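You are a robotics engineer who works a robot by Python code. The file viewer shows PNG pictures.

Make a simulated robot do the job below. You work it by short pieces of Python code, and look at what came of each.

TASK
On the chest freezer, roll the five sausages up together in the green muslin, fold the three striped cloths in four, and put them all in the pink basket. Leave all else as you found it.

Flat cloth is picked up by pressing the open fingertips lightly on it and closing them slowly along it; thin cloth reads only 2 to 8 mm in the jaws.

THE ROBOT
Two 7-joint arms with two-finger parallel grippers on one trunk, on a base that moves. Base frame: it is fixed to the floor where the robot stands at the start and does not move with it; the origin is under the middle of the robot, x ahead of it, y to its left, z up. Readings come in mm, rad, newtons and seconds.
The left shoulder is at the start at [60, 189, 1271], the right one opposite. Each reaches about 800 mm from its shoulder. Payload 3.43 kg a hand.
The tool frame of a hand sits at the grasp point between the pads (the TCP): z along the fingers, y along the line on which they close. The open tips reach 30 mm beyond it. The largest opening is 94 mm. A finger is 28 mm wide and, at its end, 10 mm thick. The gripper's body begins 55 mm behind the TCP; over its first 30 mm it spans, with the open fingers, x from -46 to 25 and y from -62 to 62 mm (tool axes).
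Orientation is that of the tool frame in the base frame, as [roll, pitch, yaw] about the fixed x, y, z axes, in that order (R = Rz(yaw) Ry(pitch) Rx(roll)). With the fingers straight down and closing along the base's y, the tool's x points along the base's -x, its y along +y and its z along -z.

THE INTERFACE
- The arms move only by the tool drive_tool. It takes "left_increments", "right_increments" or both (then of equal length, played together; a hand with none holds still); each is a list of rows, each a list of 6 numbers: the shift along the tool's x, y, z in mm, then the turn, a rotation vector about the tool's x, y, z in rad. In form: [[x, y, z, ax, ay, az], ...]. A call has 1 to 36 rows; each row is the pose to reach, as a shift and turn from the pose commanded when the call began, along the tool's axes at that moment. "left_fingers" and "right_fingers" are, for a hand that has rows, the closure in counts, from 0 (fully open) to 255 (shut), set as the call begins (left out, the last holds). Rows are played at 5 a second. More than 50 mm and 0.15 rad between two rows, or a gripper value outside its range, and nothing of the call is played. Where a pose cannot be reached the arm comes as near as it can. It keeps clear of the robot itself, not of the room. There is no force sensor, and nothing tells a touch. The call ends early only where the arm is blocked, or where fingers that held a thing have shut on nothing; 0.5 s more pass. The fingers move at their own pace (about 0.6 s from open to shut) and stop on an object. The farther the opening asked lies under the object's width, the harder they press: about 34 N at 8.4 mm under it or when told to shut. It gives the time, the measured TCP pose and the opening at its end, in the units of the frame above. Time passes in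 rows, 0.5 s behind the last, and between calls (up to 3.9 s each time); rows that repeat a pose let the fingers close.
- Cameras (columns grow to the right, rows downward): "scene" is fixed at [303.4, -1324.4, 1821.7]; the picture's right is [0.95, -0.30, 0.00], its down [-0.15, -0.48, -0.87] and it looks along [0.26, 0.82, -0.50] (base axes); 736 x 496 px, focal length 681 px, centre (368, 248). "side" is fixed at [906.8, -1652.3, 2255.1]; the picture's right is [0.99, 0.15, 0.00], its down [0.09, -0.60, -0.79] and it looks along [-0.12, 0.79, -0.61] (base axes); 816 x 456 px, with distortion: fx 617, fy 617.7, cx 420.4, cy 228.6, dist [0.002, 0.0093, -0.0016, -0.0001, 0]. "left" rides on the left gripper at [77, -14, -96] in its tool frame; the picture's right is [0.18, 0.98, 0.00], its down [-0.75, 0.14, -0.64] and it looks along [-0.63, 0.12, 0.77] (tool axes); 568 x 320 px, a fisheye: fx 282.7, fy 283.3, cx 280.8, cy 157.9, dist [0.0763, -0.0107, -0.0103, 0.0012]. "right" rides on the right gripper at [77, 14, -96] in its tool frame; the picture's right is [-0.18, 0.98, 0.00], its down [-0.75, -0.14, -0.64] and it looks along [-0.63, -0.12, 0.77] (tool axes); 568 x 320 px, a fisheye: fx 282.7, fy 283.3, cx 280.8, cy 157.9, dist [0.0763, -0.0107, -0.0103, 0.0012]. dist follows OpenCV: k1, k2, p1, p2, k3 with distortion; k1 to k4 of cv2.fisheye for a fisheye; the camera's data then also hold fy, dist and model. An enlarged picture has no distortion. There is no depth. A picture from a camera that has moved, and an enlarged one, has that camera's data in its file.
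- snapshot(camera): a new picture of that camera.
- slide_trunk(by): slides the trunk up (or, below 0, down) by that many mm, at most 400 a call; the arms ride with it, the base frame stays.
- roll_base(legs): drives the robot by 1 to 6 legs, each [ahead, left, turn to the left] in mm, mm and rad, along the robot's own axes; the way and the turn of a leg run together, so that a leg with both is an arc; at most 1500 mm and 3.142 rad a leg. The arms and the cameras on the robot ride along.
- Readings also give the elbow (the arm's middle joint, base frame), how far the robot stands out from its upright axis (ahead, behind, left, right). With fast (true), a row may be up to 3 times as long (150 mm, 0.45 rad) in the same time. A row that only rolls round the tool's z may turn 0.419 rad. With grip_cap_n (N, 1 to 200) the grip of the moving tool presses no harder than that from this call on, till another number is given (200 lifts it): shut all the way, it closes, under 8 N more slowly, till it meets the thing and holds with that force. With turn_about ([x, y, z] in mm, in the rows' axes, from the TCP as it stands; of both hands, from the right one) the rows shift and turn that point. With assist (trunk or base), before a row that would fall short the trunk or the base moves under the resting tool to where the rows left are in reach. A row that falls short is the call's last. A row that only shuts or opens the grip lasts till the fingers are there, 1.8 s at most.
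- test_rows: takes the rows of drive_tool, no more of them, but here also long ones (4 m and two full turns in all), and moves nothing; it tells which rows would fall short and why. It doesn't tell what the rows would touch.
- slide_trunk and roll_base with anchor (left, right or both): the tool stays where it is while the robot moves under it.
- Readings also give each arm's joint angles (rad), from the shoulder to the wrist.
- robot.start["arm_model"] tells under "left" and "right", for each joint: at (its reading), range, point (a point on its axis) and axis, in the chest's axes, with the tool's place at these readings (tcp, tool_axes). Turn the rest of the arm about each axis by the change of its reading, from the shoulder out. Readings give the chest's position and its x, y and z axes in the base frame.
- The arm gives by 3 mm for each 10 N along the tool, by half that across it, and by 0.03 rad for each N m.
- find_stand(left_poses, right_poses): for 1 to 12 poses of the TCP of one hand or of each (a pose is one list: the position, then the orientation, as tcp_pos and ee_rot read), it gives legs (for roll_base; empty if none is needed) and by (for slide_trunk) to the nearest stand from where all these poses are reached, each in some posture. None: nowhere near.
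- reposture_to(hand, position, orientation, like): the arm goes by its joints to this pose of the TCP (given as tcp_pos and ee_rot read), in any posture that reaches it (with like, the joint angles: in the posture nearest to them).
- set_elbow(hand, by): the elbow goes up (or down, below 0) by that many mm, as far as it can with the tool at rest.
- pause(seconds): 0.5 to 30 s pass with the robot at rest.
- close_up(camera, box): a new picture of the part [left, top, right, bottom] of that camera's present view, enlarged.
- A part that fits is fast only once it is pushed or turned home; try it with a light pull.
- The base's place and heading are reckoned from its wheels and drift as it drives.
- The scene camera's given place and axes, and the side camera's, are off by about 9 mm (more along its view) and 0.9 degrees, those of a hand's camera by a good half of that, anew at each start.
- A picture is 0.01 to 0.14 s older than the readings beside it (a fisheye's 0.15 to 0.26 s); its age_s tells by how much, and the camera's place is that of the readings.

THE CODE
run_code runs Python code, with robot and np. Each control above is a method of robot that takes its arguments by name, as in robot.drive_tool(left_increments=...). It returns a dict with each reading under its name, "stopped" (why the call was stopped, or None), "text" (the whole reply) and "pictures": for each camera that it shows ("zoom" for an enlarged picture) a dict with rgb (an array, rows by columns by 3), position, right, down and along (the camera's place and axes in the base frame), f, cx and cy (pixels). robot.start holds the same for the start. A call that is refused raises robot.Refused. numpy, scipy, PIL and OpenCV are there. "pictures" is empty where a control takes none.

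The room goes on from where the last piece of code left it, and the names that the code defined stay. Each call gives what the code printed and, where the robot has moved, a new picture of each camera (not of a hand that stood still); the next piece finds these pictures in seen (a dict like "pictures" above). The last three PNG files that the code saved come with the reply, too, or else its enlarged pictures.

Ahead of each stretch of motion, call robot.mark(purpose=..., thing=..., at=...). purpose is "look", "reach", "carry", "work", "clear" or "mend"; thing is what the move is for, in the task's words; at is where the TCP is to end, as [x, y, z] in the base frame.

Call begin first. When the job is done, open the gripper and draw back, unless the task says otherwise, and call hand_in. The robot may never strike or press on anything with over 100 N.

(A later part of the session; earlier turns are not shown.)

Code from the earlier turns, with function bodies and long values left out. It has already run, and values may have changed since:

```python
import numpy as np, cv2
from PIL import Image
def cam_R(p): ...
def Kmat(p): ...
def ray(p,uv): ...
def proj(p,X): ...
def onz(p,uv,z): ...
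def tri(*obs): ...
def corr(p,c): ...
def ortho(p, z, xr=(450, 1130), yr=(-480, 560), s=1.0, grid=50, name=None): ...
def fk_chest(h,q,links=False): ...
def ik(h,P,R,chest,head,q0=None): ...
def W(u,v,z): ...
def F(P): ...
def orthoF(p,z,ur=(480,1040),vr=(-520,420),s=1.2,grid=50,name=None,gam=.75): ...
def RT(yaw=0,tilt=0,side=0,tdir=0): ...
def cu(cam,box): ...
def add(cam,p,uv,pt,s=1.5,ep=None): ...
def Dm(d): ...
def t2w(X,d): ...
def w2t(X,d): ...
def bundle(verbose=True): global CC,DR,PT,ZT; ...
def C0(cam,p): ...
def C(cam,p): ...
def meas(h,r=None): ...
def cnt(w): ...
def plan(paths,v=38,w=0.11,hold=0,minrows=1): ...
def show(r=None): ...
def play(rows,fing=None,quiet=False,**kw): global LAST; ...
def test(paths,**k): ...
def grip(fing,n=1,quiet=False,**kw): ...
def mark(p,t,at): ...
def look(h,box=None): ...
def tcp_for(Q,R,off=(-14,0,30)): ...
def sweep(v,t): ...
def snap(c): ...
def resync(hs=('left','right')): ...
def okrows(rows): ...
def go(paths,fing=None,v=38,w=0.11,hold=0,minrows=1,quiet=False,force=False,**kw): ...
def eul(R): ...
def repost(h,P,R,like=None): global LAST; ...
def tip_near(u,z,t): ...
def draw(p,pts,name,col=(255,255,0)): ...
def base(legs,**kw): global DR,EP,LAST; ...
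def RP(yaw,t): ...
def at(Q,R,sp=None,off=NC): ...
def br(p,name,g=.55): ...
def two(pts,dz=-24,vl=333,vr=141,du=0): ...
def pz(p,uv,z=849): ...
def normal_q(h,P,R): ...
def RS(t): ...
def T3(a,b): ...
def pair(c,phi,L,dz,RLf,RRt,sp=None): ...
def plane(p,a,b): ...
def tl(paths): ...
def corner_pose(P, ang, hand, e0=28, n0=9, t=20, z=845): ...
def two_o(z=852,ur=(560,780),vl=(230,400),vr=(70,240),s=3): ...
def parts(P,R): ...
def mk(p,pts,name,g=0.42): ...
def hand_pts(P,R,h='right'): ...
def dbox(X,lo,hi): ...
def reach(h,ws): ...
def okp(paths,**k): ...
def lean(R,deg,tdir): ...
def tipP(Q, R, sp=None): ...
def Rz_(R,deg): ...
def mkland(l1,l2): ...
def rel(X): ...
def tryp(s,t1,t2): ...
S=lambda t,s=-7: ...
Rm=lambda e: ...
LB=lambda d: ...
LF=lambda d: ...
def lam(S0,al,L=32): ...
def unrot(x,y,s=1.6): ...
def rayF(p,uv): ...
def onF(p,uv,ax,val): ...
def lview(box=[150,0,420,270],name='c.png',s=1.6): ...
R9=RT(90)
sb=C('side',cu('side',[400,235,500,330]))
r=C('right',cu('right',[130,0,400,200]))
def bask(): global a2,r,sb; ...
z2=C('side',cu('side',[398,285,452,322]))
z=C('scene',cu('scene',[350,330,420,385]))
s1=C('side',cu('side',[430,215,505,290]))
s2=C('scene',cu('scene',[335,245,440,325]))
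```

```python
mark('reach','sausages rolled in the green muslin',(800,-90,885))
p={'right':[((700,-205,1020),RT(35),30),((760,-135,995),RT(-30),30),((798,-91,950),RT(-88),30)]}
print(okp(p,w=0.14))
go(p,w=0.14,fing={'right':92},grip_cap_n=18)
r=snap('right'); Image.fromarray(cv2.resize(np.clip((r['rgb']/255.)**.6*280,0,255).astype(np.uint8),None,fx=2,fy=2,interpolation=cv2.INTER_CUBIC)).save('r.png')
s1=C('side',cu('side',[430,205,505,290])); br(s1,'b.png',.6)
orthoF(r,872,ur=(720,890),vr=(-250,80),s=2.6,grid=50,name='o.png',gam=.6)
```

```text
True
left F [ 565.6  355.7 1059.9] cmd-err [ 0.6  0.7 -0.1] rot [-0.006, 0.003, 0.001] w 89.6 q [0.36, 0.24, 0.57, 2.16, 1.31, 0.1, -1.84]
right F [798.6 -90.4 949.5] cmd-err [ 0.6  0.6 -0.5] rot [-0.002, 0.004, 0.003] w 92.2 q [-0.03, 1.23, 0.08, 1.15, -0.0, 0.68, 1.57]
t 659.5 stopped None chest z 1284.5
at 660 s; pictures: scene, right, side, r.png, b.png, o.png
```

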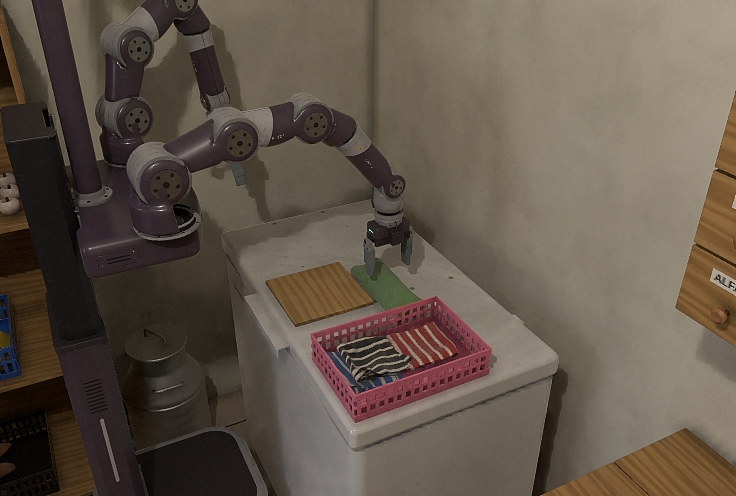

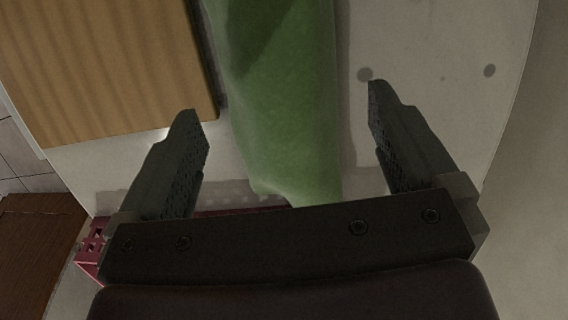

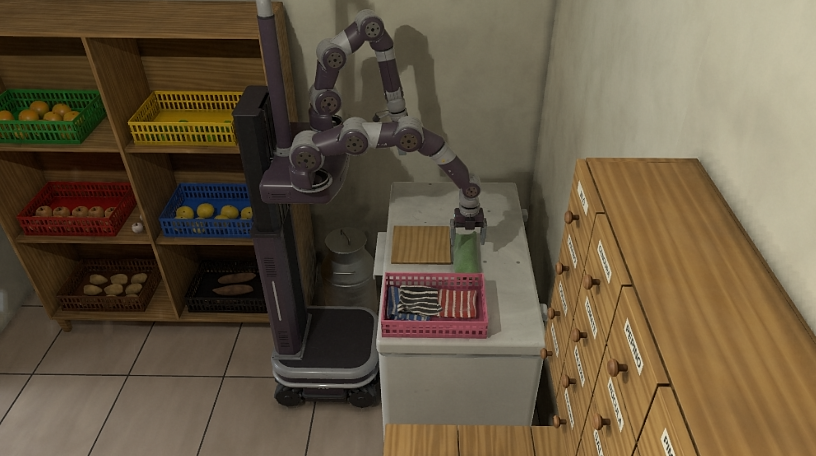

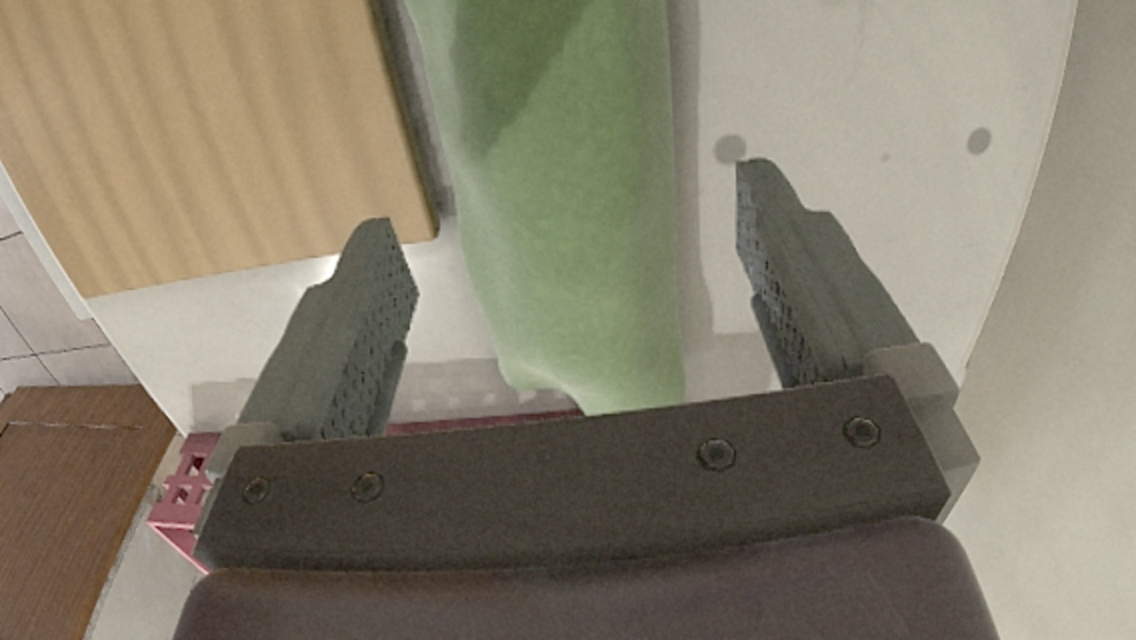

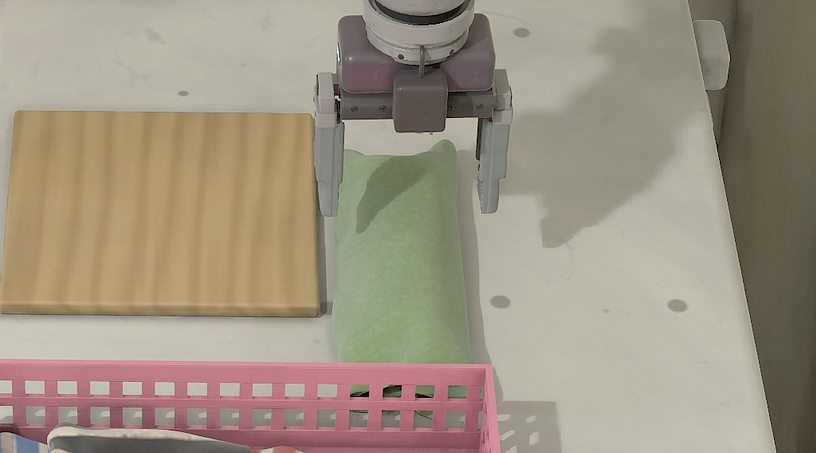

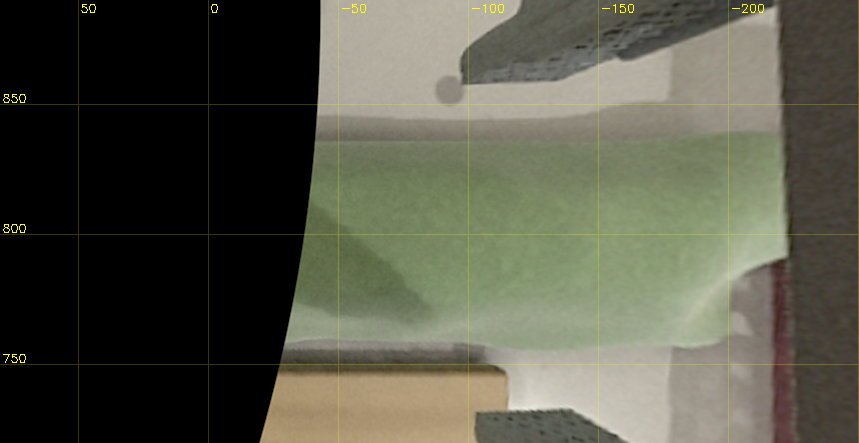

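```python
RB=RT(-90)
go({'right':[((800,-90,915),RB,20),((800,-90,884.5),RB,12)]},fing={'right':88})
grip({'right':0},n=6,grip_cap_n=18)
s1=C('side',cu('side',[430,205,505,290])); br(s1,'b.png',.6)
```

```text
left F [ 565.6  355.6 1059.9] cmd-err [ 0.6  0.6 -0.1] rot [-0.006, 0.003, 0.001] w 89.6 q [0.36, 0.24, 0.57, 2.16, 1.31, 0.1, -1.84]
right F [799.4 -90.2 884.2] cmd-err [-0.6 -0.2 -0.3] rot [-0.002, 0.001, 0.002] w 88.0 q [-0.03, 1.42, 0.07, 1.0, -0.0, 0.65, 1.6]
t 661.0 stopped None chest z 1284.5
left F [ 565.7  355.5 1059.9] cmd-err [ 0.7  0.5 -0.1] rot [-0.006, 0.003, 0.001] w 89.6 q [0.36, 0.24, 0.57, 2.16, 1.31, 0.1, -1.84]
right F [799.8 -90.4 883.5] cmd-err [-0.2 -0.4 -1. ] rot [0.004, 0.002, 0.002] w 71.4 q [-0.03, 1.43, 0.07, 0.99, 0.0, 0.65, 1.6]
t 663.2 stopped None chest z 1284.4
at 663 s; pictures: scene, right, side, b.png
```

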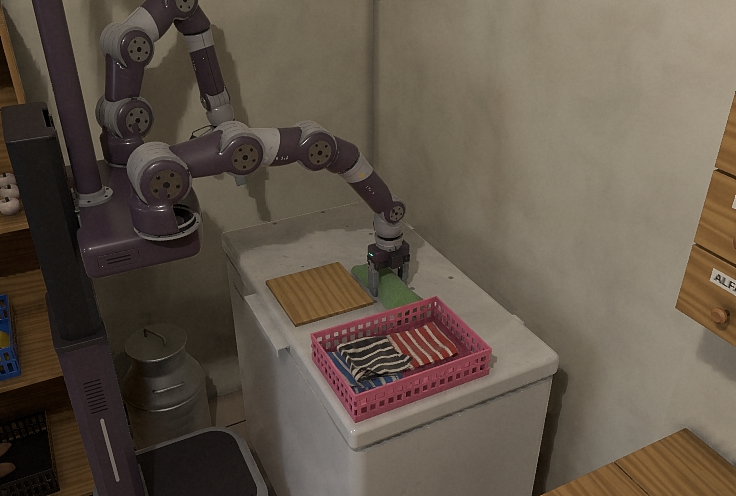

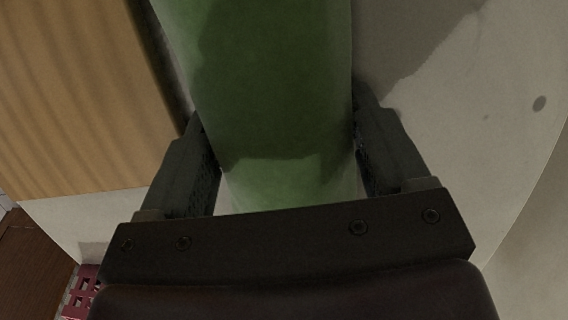

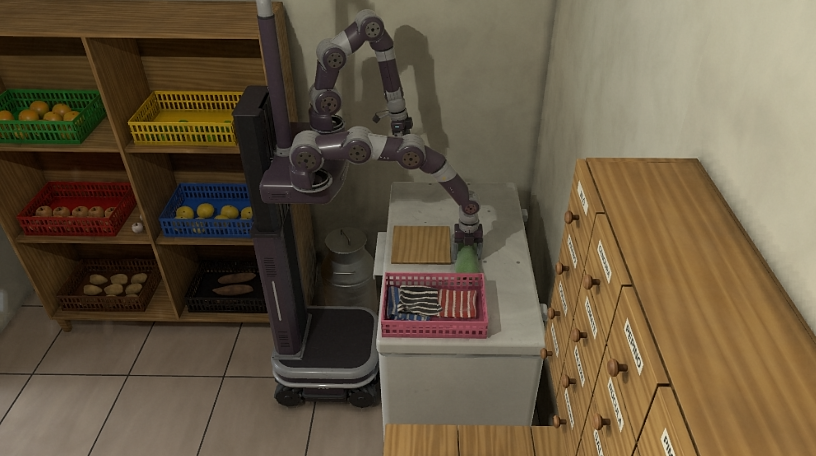

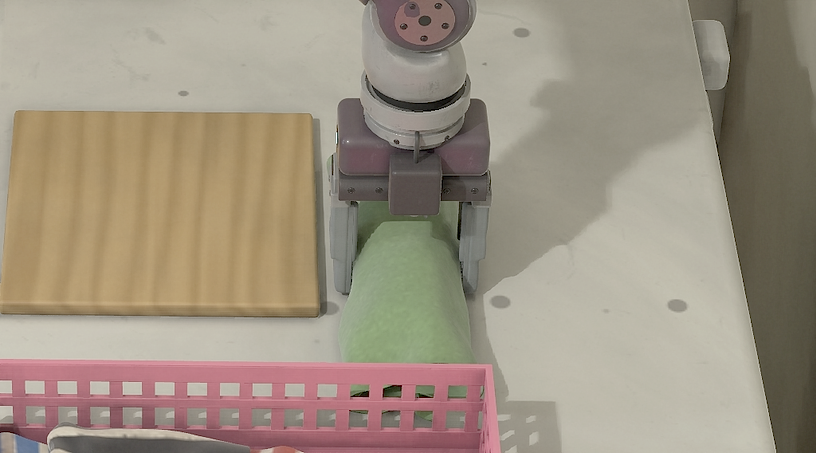

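```python
mark('carry','sausages rolled in the green muslin',(682,-396,892))
p={'right':[((799,-89,905),RB,10),((790,-88,960),RB,18),((772,-92,1010),RT(-84),20)]}
print(okp(p))
go(p)
s1=C('side',cu('side',[420,185,505,275])); br(s1,'b.png',.6)
s2=C('scene',cu('scene',[325,205,450,320])); br(s2,'a.png',.6)
lv=snap('left')
```

```text
True
left F [ 565.8  355.5 1059.8] cmd-err [ 0.8  0.5 -0.2] rot [-0.006, 0.003, 0.001] w 89.6 q [0.36, 0.24, 0.57, 2.16, 1.31, 0.1, -1.84]
right F [ 772.7  -92.  1009.6] cmd-err [ 0.7 -0.  -0.4] rot [-0.002, 0.003, -0.002] w 71.4 q [-0.03, 0.98, 0.14, 1.36, -0.0, 0.65, 1.5]
t 665.6 stopped None chest z 1284.4
at 666 s; pictures: scene, right, side, b.png, a.png
```

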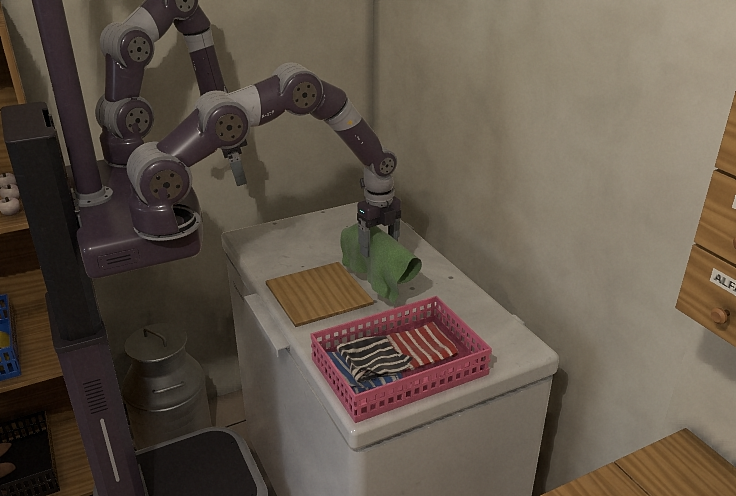

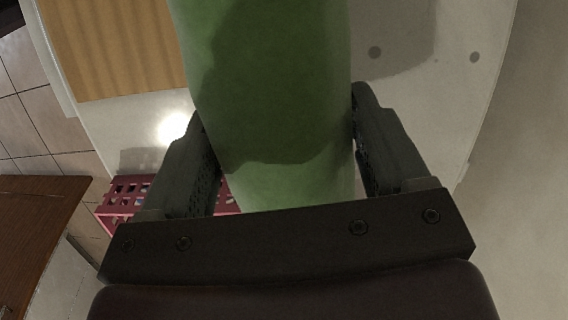

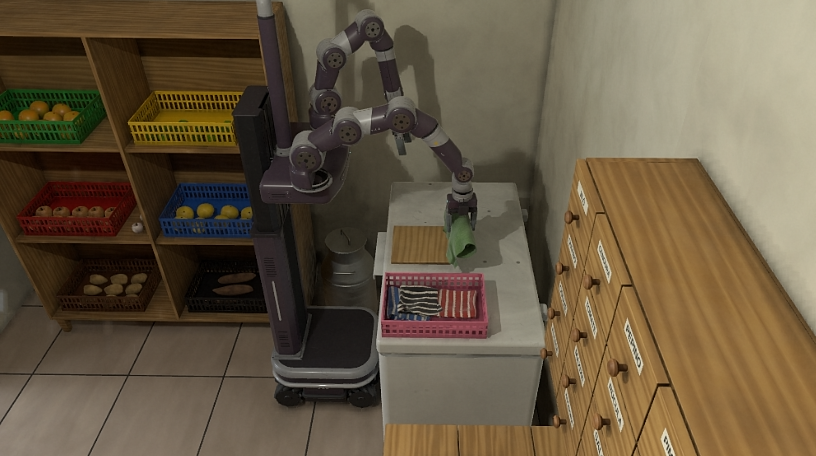

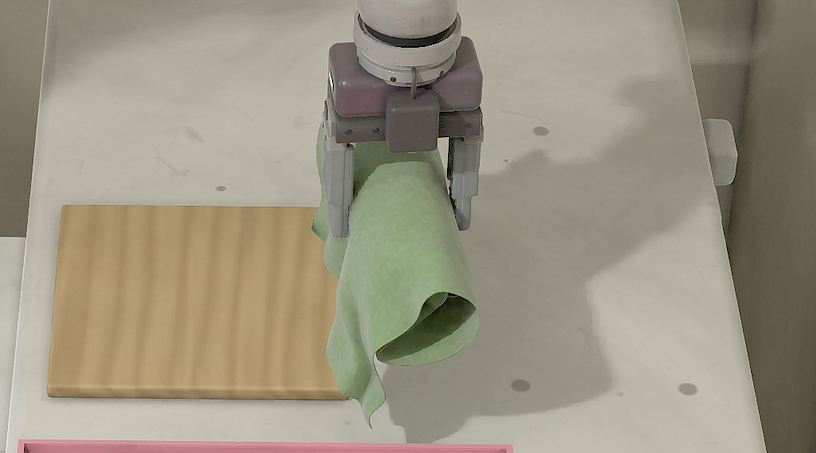

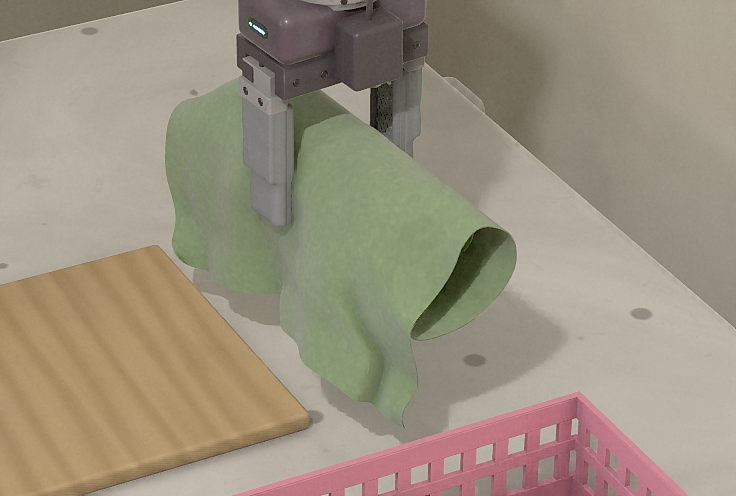

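```python
P_,R_=meas('right'); tip=P_+R_[:,2]*30
def rel2(X): 
    d=R_.T@(W(*X)-P_); return np.round([d[0],d[1],-d[2]],0)  # x camera side(+v now), y (+u now), up ; from TCP
for k,(p1,p2) in {'tail corner -v':((370,429),(403,428)),'end top':((440,292),(490,227)),'end far':((478,315),(516,250)),'end bottom':((400,366),(428,340)),'tail corner +v':((312,229),(174,250)),'tail mid':((325,272),(260,295)),'finger':((338,236),(275,226))}.items():
    X,e=T3((s1,p1),(s2,p2)); print(k,X,e,rel2(X))
```

```text
tail corner -v [ 750.9 -214.8  899.9] [0.3, 0.3] [-120.  -34. -110.]
end top [ 790.4 -230.1 1026.4] [1.3, 1.3] [-139.    3.   17.]
end far [ 816.8 -214.9  996.1] [0.9, 0.9] [-127.   31.  -14.]
end bottom [ 769.1 -207.3  947.5] [0.1, 0.1] [-114.  -15.  -62.]
tail corner +v [715.6  -0.1 902.3] [2.2, 2.2] [  98.  -47. -107.]
tail mid [723.4 -92.7 928.5] [4.4, 4.4] [  5. -49. -81.]
finger [ 730.4 -101.8  972.4] [0.0, 0.0] [ -5. -43. -37.]
at 666 s; pictures: none, as the robot has not moved
```

```python
R0=RT(0)
p={'right':[((748,-135,1040),RT(-64),22),((702,-245,1045),RT(-24),22),((674,-308,1026),RT(-2),18),((672,-316,996),R0,14)]}
print(okp(p,w=0.09))
go(p,w=0.09)
sb=C('side',cu('side',[375,235,500,337])); br(sb,'b.png',.55)
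a2=C('scene',cu('scene',[310,265,490,420])); br(a2,'a.png',.55)
r=snap('right'); orthoF(r,916.5,ur=(500,860),vr=(-490,-220),s=2.4,grid=50,name='o.png',gam=.55)
```

```text
True
left F [ 565.6  354.3 1060.1] cmd-err [ 0.6 -0.7  0.1] rot [-0.004, 0.002, 0.001] w 89.6 q [0.36, 0.22, 0.63, 2.12, 1.28, 0.1, -1.81]
right F [ 672.7 -316.5  994.5] cmd-err [ 0.7 -0.5 -1.5] rot [0.004, 0.005, -0.004] w 70.7 q [0.5, 0.91, 0.19, 1.56, 0.0, 0.48, -0.5]
t 671.7 stopped None chest z 1288.0
at 672 s; pictures: scene, right, side, b.png, a.png, o.png
```

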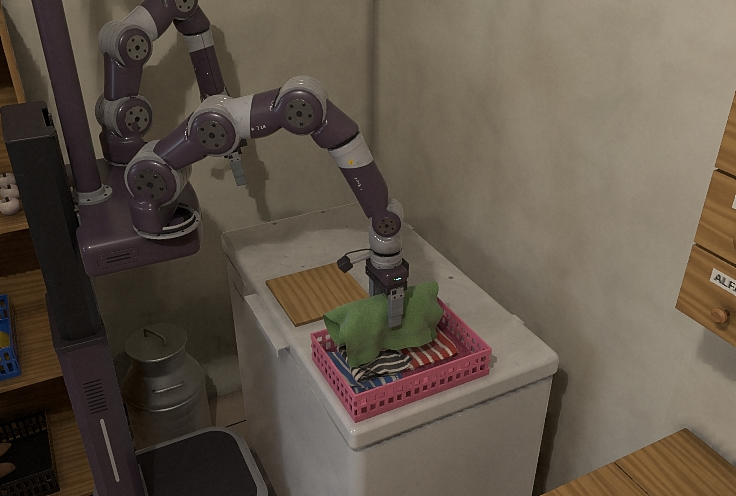

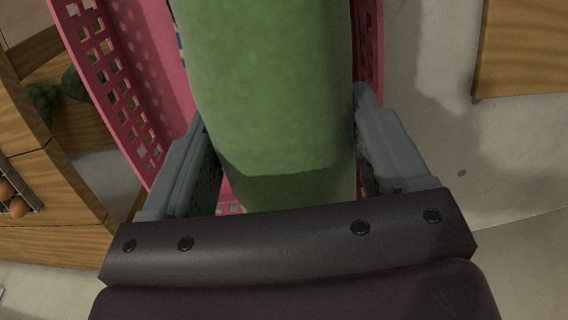

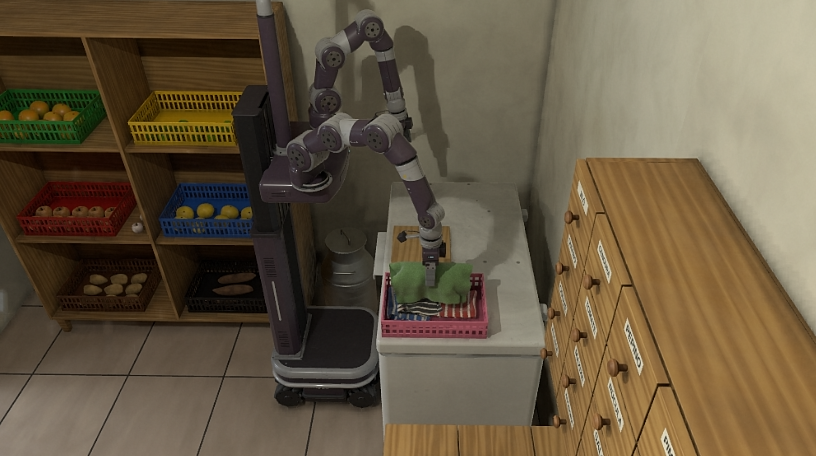

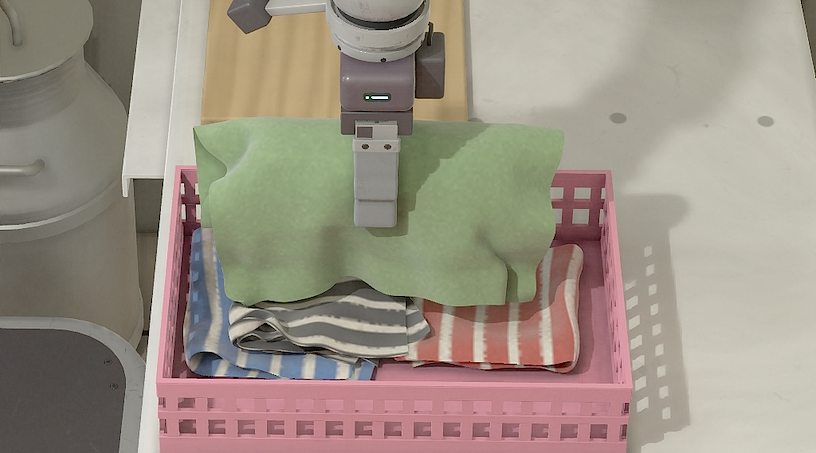

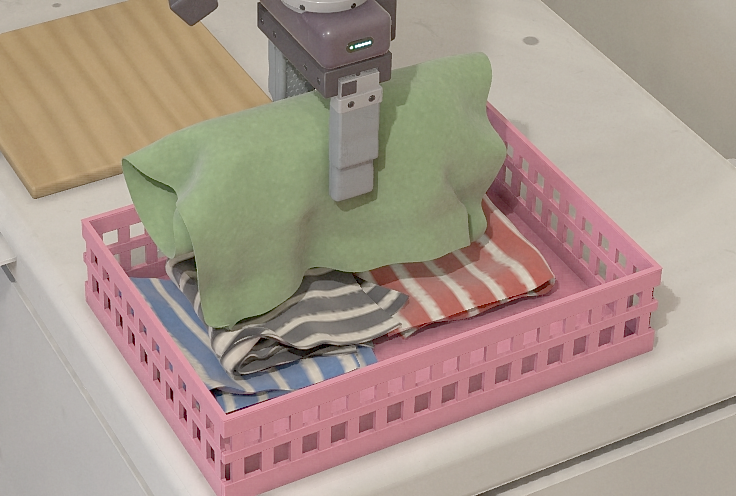

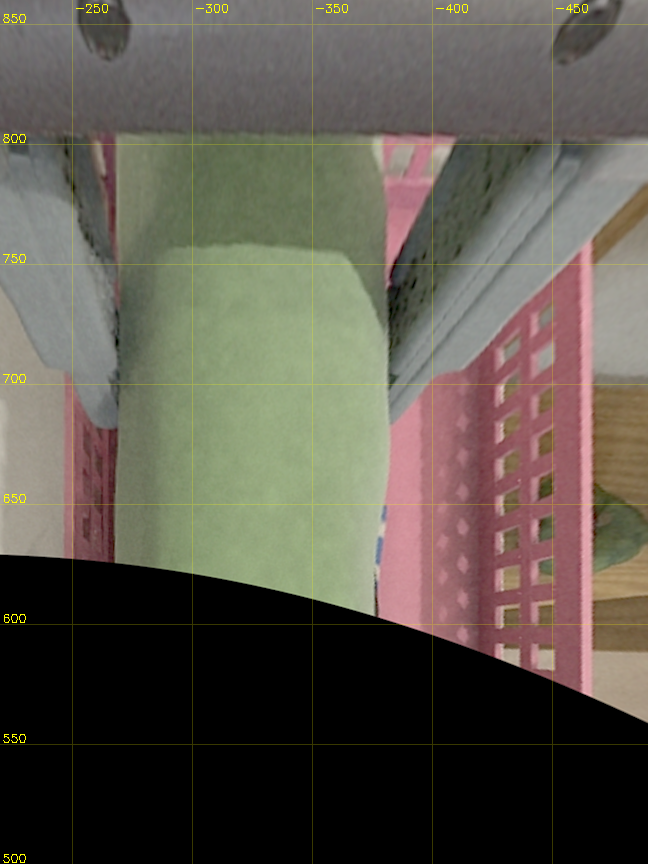

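```python
for k,(p1,p2) in {'near end':((194,128),(122,161)),'far end':((563,132),(488,55)),'tail near':((232,298),(210,327)),'tail far':((506,305),(472,245)),'finger':((376,227),(352,198)),'loop top':((258,320),(258,336)),'rim near-out':((157,379),(221,419)),'rim far-out':((632,386),(662,268))}.items():
    print(k,T3((sb,p1),(a2,p2)))
```

```text
near end (array([ 539.6, -282.8,  983.2]), [0.5, 0.5])
far end (array([ 798.4, -311. , 1005.8]), [1.4, 1.4])
tail near (array([ 567.4, -354.2,  886.8]), [0.1, 0.1])
tail far (array([ 761.3, -362.6,  890.7]), [0.1, 0.1])
finger (array([ 668.9, -357.8,  959.4]), [0.2, 0.2])
loop top (array([ 587.1, -384.4,  894.9]), [0.1, 0.1])
rim near-out (array([ 522.5, -463.5,  916.9]), [0.3, 0.3])
rim far-out (array([ 840.9, -466.2,  917.2]), [0.6, 0.6])
at 672 s; pictures: none, as the robot has not moved
```

```python
p={'right':[((676,-320,976),R0,12),((680,-331,958),R0,10),((683,-356,945),R0,10),((684,-380,928),R0,10),((684,-391,910),R0,8),((684,-392,898),R0,6)]}
print(okp(p))
go(p)
sb=C('side',cu('side',[375,255,500,345])); br(sb,'b.png',.55)
a2=C('scene',cu('scene',[310,285,490,420])); br(a2,'a.png',.55)
r=snap('right'); Image.fromarray(cv2.resize(np.clip((r['rgb']/255.)**.55*280,0,255).astype(np.uint8),None,fx=2,fy=2,interpolation=cv2.INTER_CUBIC)).save('r.png')
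```

```text
True
left F [ 565.4  354.3 1060.3] cmd-err [ 0.4 -0.7  0.3] rot [-0.004, 0.002, 0.001] w 89.6 q [0.36, 0.22, 0.63, 2.12, 1.28, 0.1, -1.81]
right F [ 684.1 -392.4  897.5] cmd-err [ 0.1 -0.4 -0.5] rot [0.005, -0.0, -0.004] w 70.7 q [0.63, 1.31, 0.12, 1.15, 0.01, 0.56, -0.63]
t 675.3 stopped None chest z 1288.1
at 676 s; pictures: scene, right, side, b.png, a.png, r.png
```

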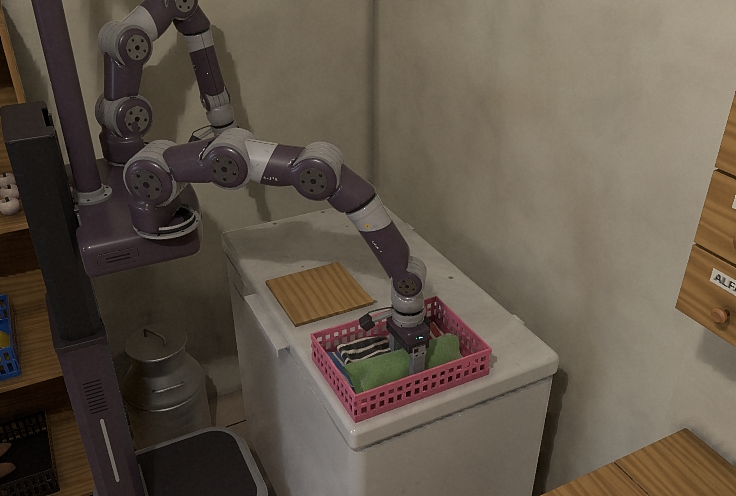

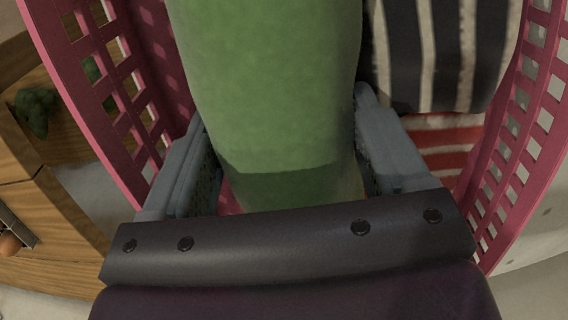

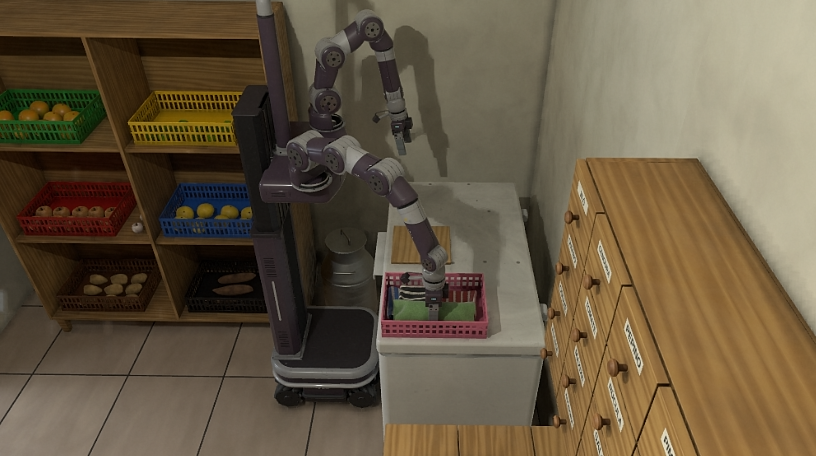

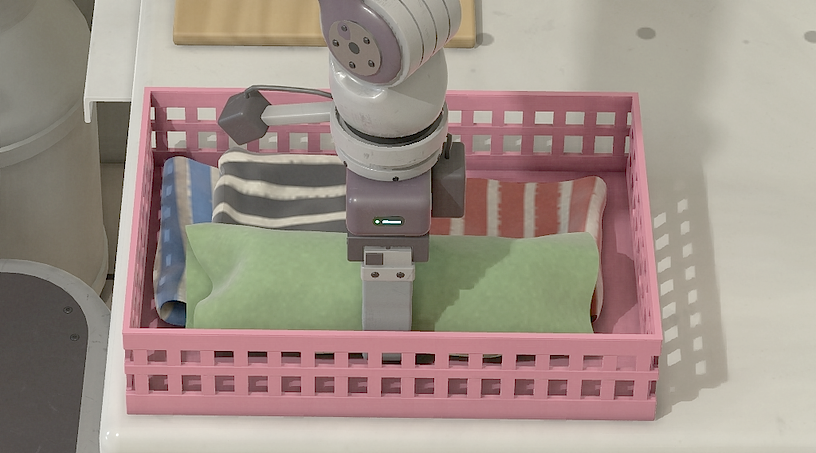

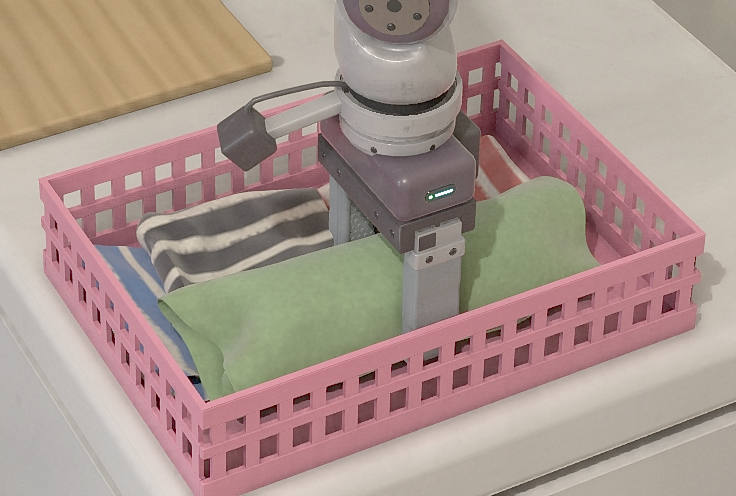

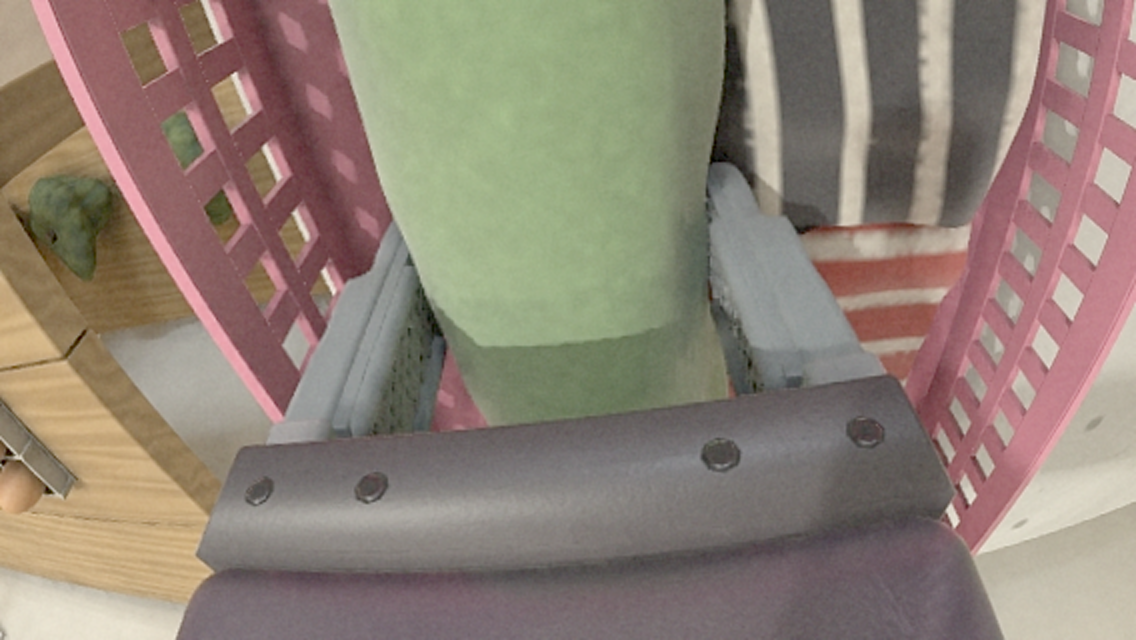

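```python
go({'right':[((684,-392,893.5),R0,4)]})
mark('clear','sausages rolled in the green muslin',(640,-300,1080))
grip({'right':83},n=3)
sb=C('side',cu('side',[375,255,500,345])); br(sb,'b.png',.55)
r=snap('right'); Image.fromarray(cv2.resize(np.clip((r['rgb']/255.)**.55*280,0,255).astype(np.uint8),None,fx=2,fy=2,interpolation=cv2.INTER_CUBIC)).save('r.png')
```

```text
left F [ 565.4  354.6 1060.2] cmd-err [ 0.4 -0.4  0.2] rot [-0.004, 0.002, 0.001] w 89.6 q [0.36, 0.22, 0.63, 2.12, 1.28, 0.1, -1.81]
right F [ 684.6 -392.4  893.9] cmd-err [ 0.6 -0.4  0.4] rot [0.007, 0.005, -0.004] w 70.4 q [0.62, 1.33, 0.12, 1.13, 0.01, 0.56, -0.63]
t 681.0 stopped None chest z 1288.1
left F [ 565.4  354.4 1060.2] cmd-err [ 0.4 -0.6  0.2] rot [-0.004, 0.002, 0.001] w 89.6 q [0.36, 0.22, 0.63, 2.12, 1.28, 0.1, -1.81]
right F [ 684.4 -392.5  892.7] cmd-err [ 0.4 -0.5 -0.8] rot [0.004, -0.002, -0.004] w 82.6 q [0.63, 1.33, 0.13, 1.14, 0.01, 0.55, -0.63]
t 682.1 stopped None chest z 1288.0
at 682 s; pictures: scene, right, side, b.png, r.png
```

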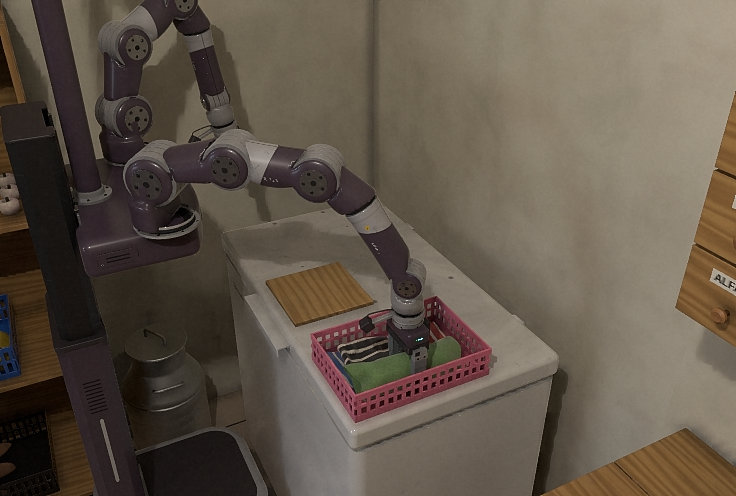

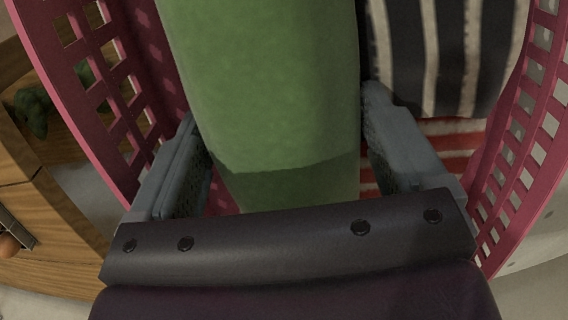

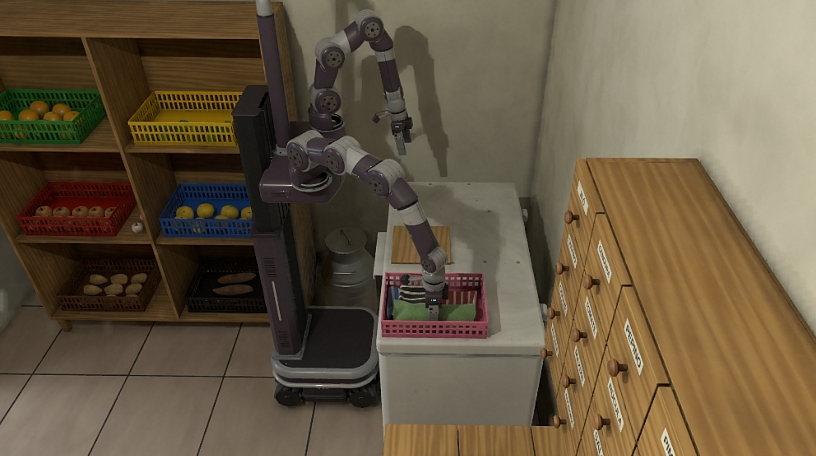

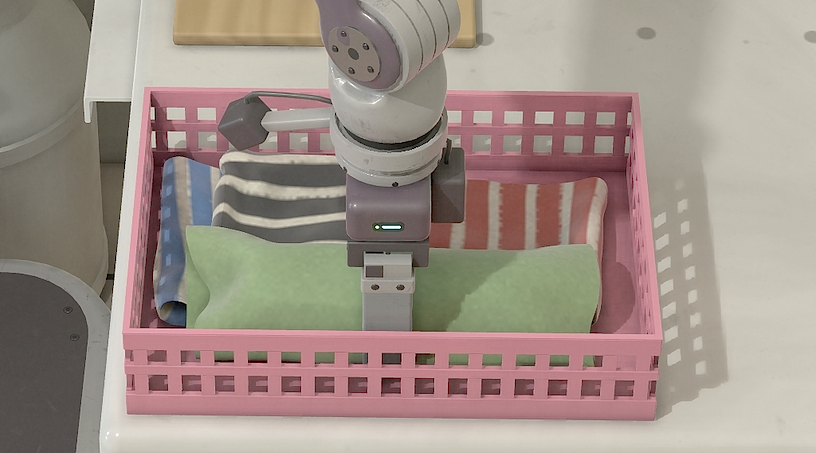

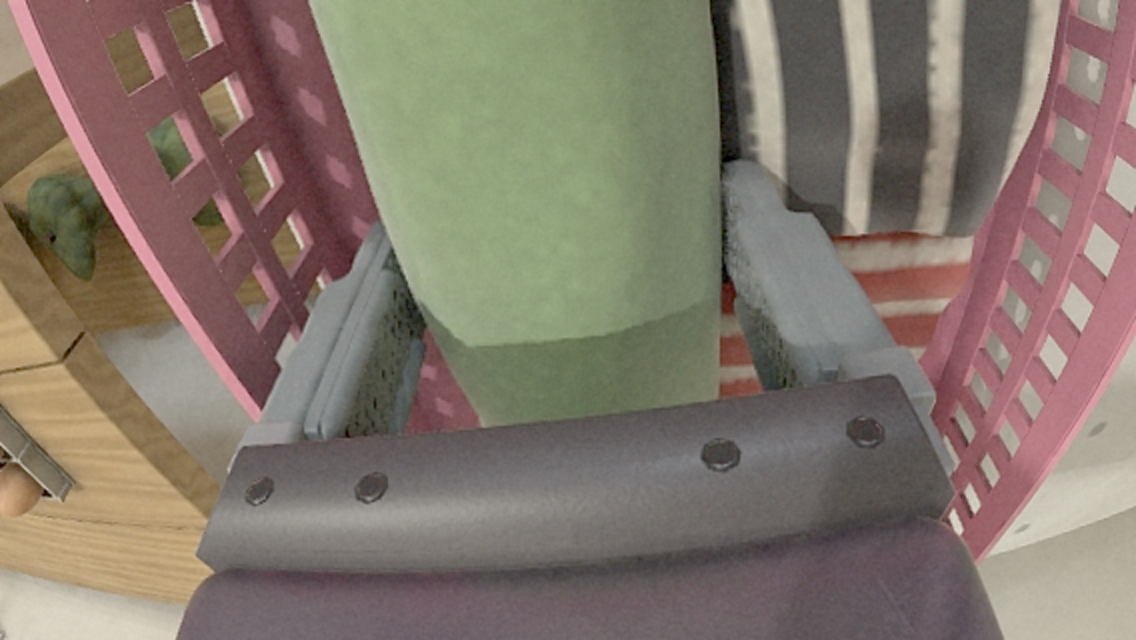

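```python
go({'right':[((684,-392.5,915),R0,8),((684,-392,965),R0,20)]},quiet=True)
p={'right':[((655,-370,1030),R0,36),((560,-300,1100),RT(0,8),40)]}
print(okp(p))
go(p,fing={'right':94})
sb=C('side',cu('side',[375,265,500,345])); br(sb,'b.png',.55)
a2=C('scene',cu('scene',[305,290,495,425])); br(a2,'a.png',.55)
r=C('right',cu('right',[120,0,460,220])); br(r,'r.png',.55)
```

```text
True
left F [ 564.8  355.2 1059.9] cmd-err [-0.2  0.2 -0.1] rot [-0.004, 0.002, 0.001] w 89.6 q [0.36, 0.22, 0.62, 2.12, 1.28, 0.1, -1.81]
right F [ 560.4 -300.1 1099.8] cmd-err [ 0.4 -0.1 -0.2] rot [0.001, -0.003, 0.001] w 93.4 q [0.67, 0.32, 0.35, 2.08, 0.33, 0.28, -0.98]
t 685.6 stopped None chest z 1288.2
at 686 s; pictures: scene, right, side, b.png, a.png, r.png
```

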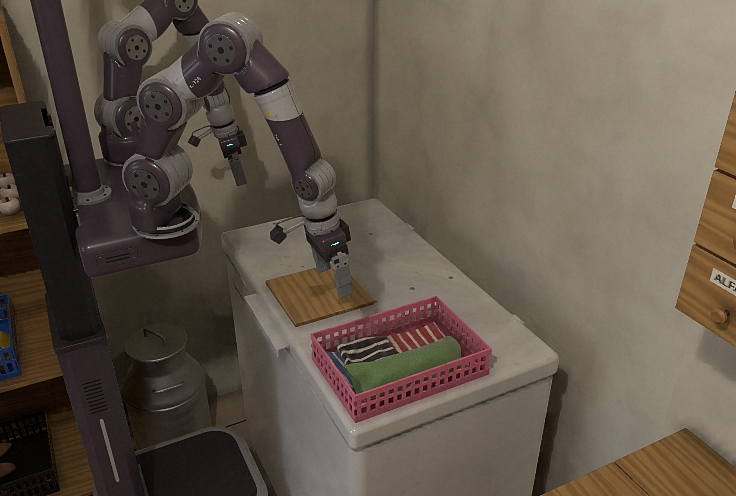

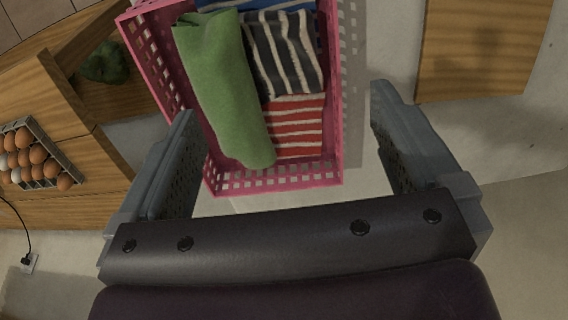

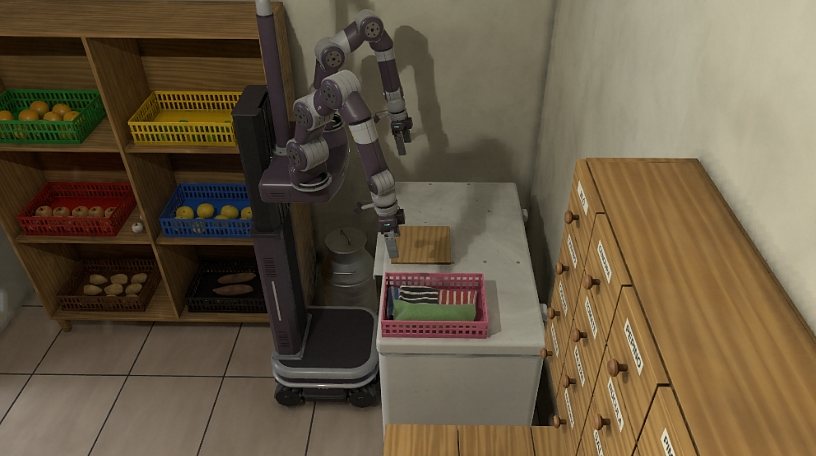

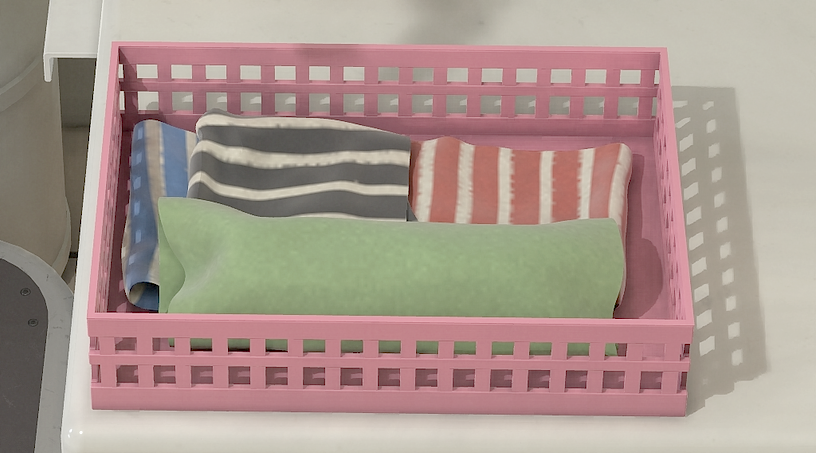

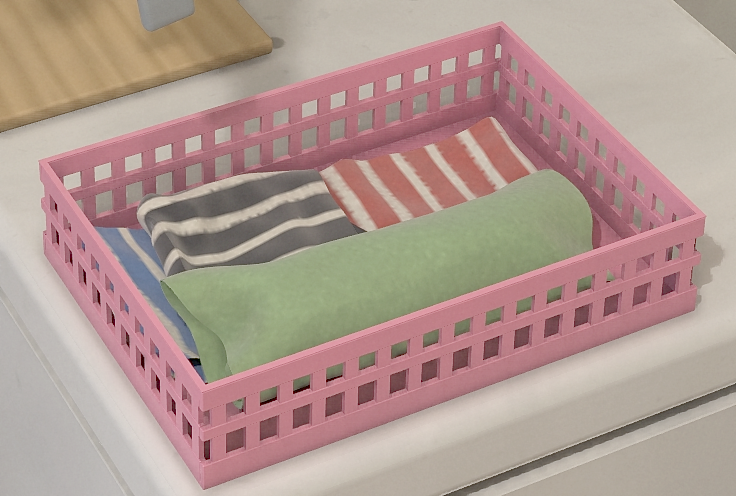

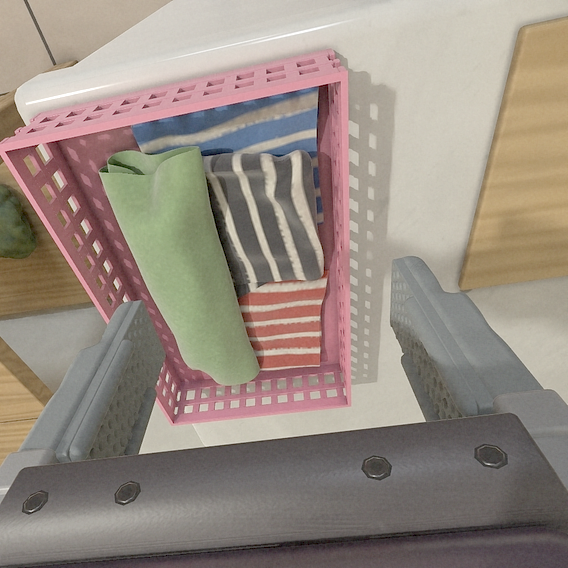

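```python
out=[]
for cam in ('scene','side'):
    s0=robot.start['pictures'][cam]['rgb']; s1=robot.snapshot(camera=cam)['pictures'][cam]['rgb']
    d=np.clip(cv2.GaussianBlur(np.abs(s0.astype(float)-s1.astype(float)),(0,0),1.0)*4,0,255).astype(np.uint8)
    g=lambda x:np.clip((x/255.)**.7*270,0,255).astype(np.uint8)
    Image.fromarray(np.vstack([np.hstack([g(s0),g(s1)]),np.hstack([d,np.zeros_like(d)])])).save(cam+'_cmp.png')
r=C('right',cu('right',[160,0,330,130])); br(r,'r.png',.55)
```

```text
at 686 s; pictures: scene_cmp.png, side_cmp.png, r.png
```

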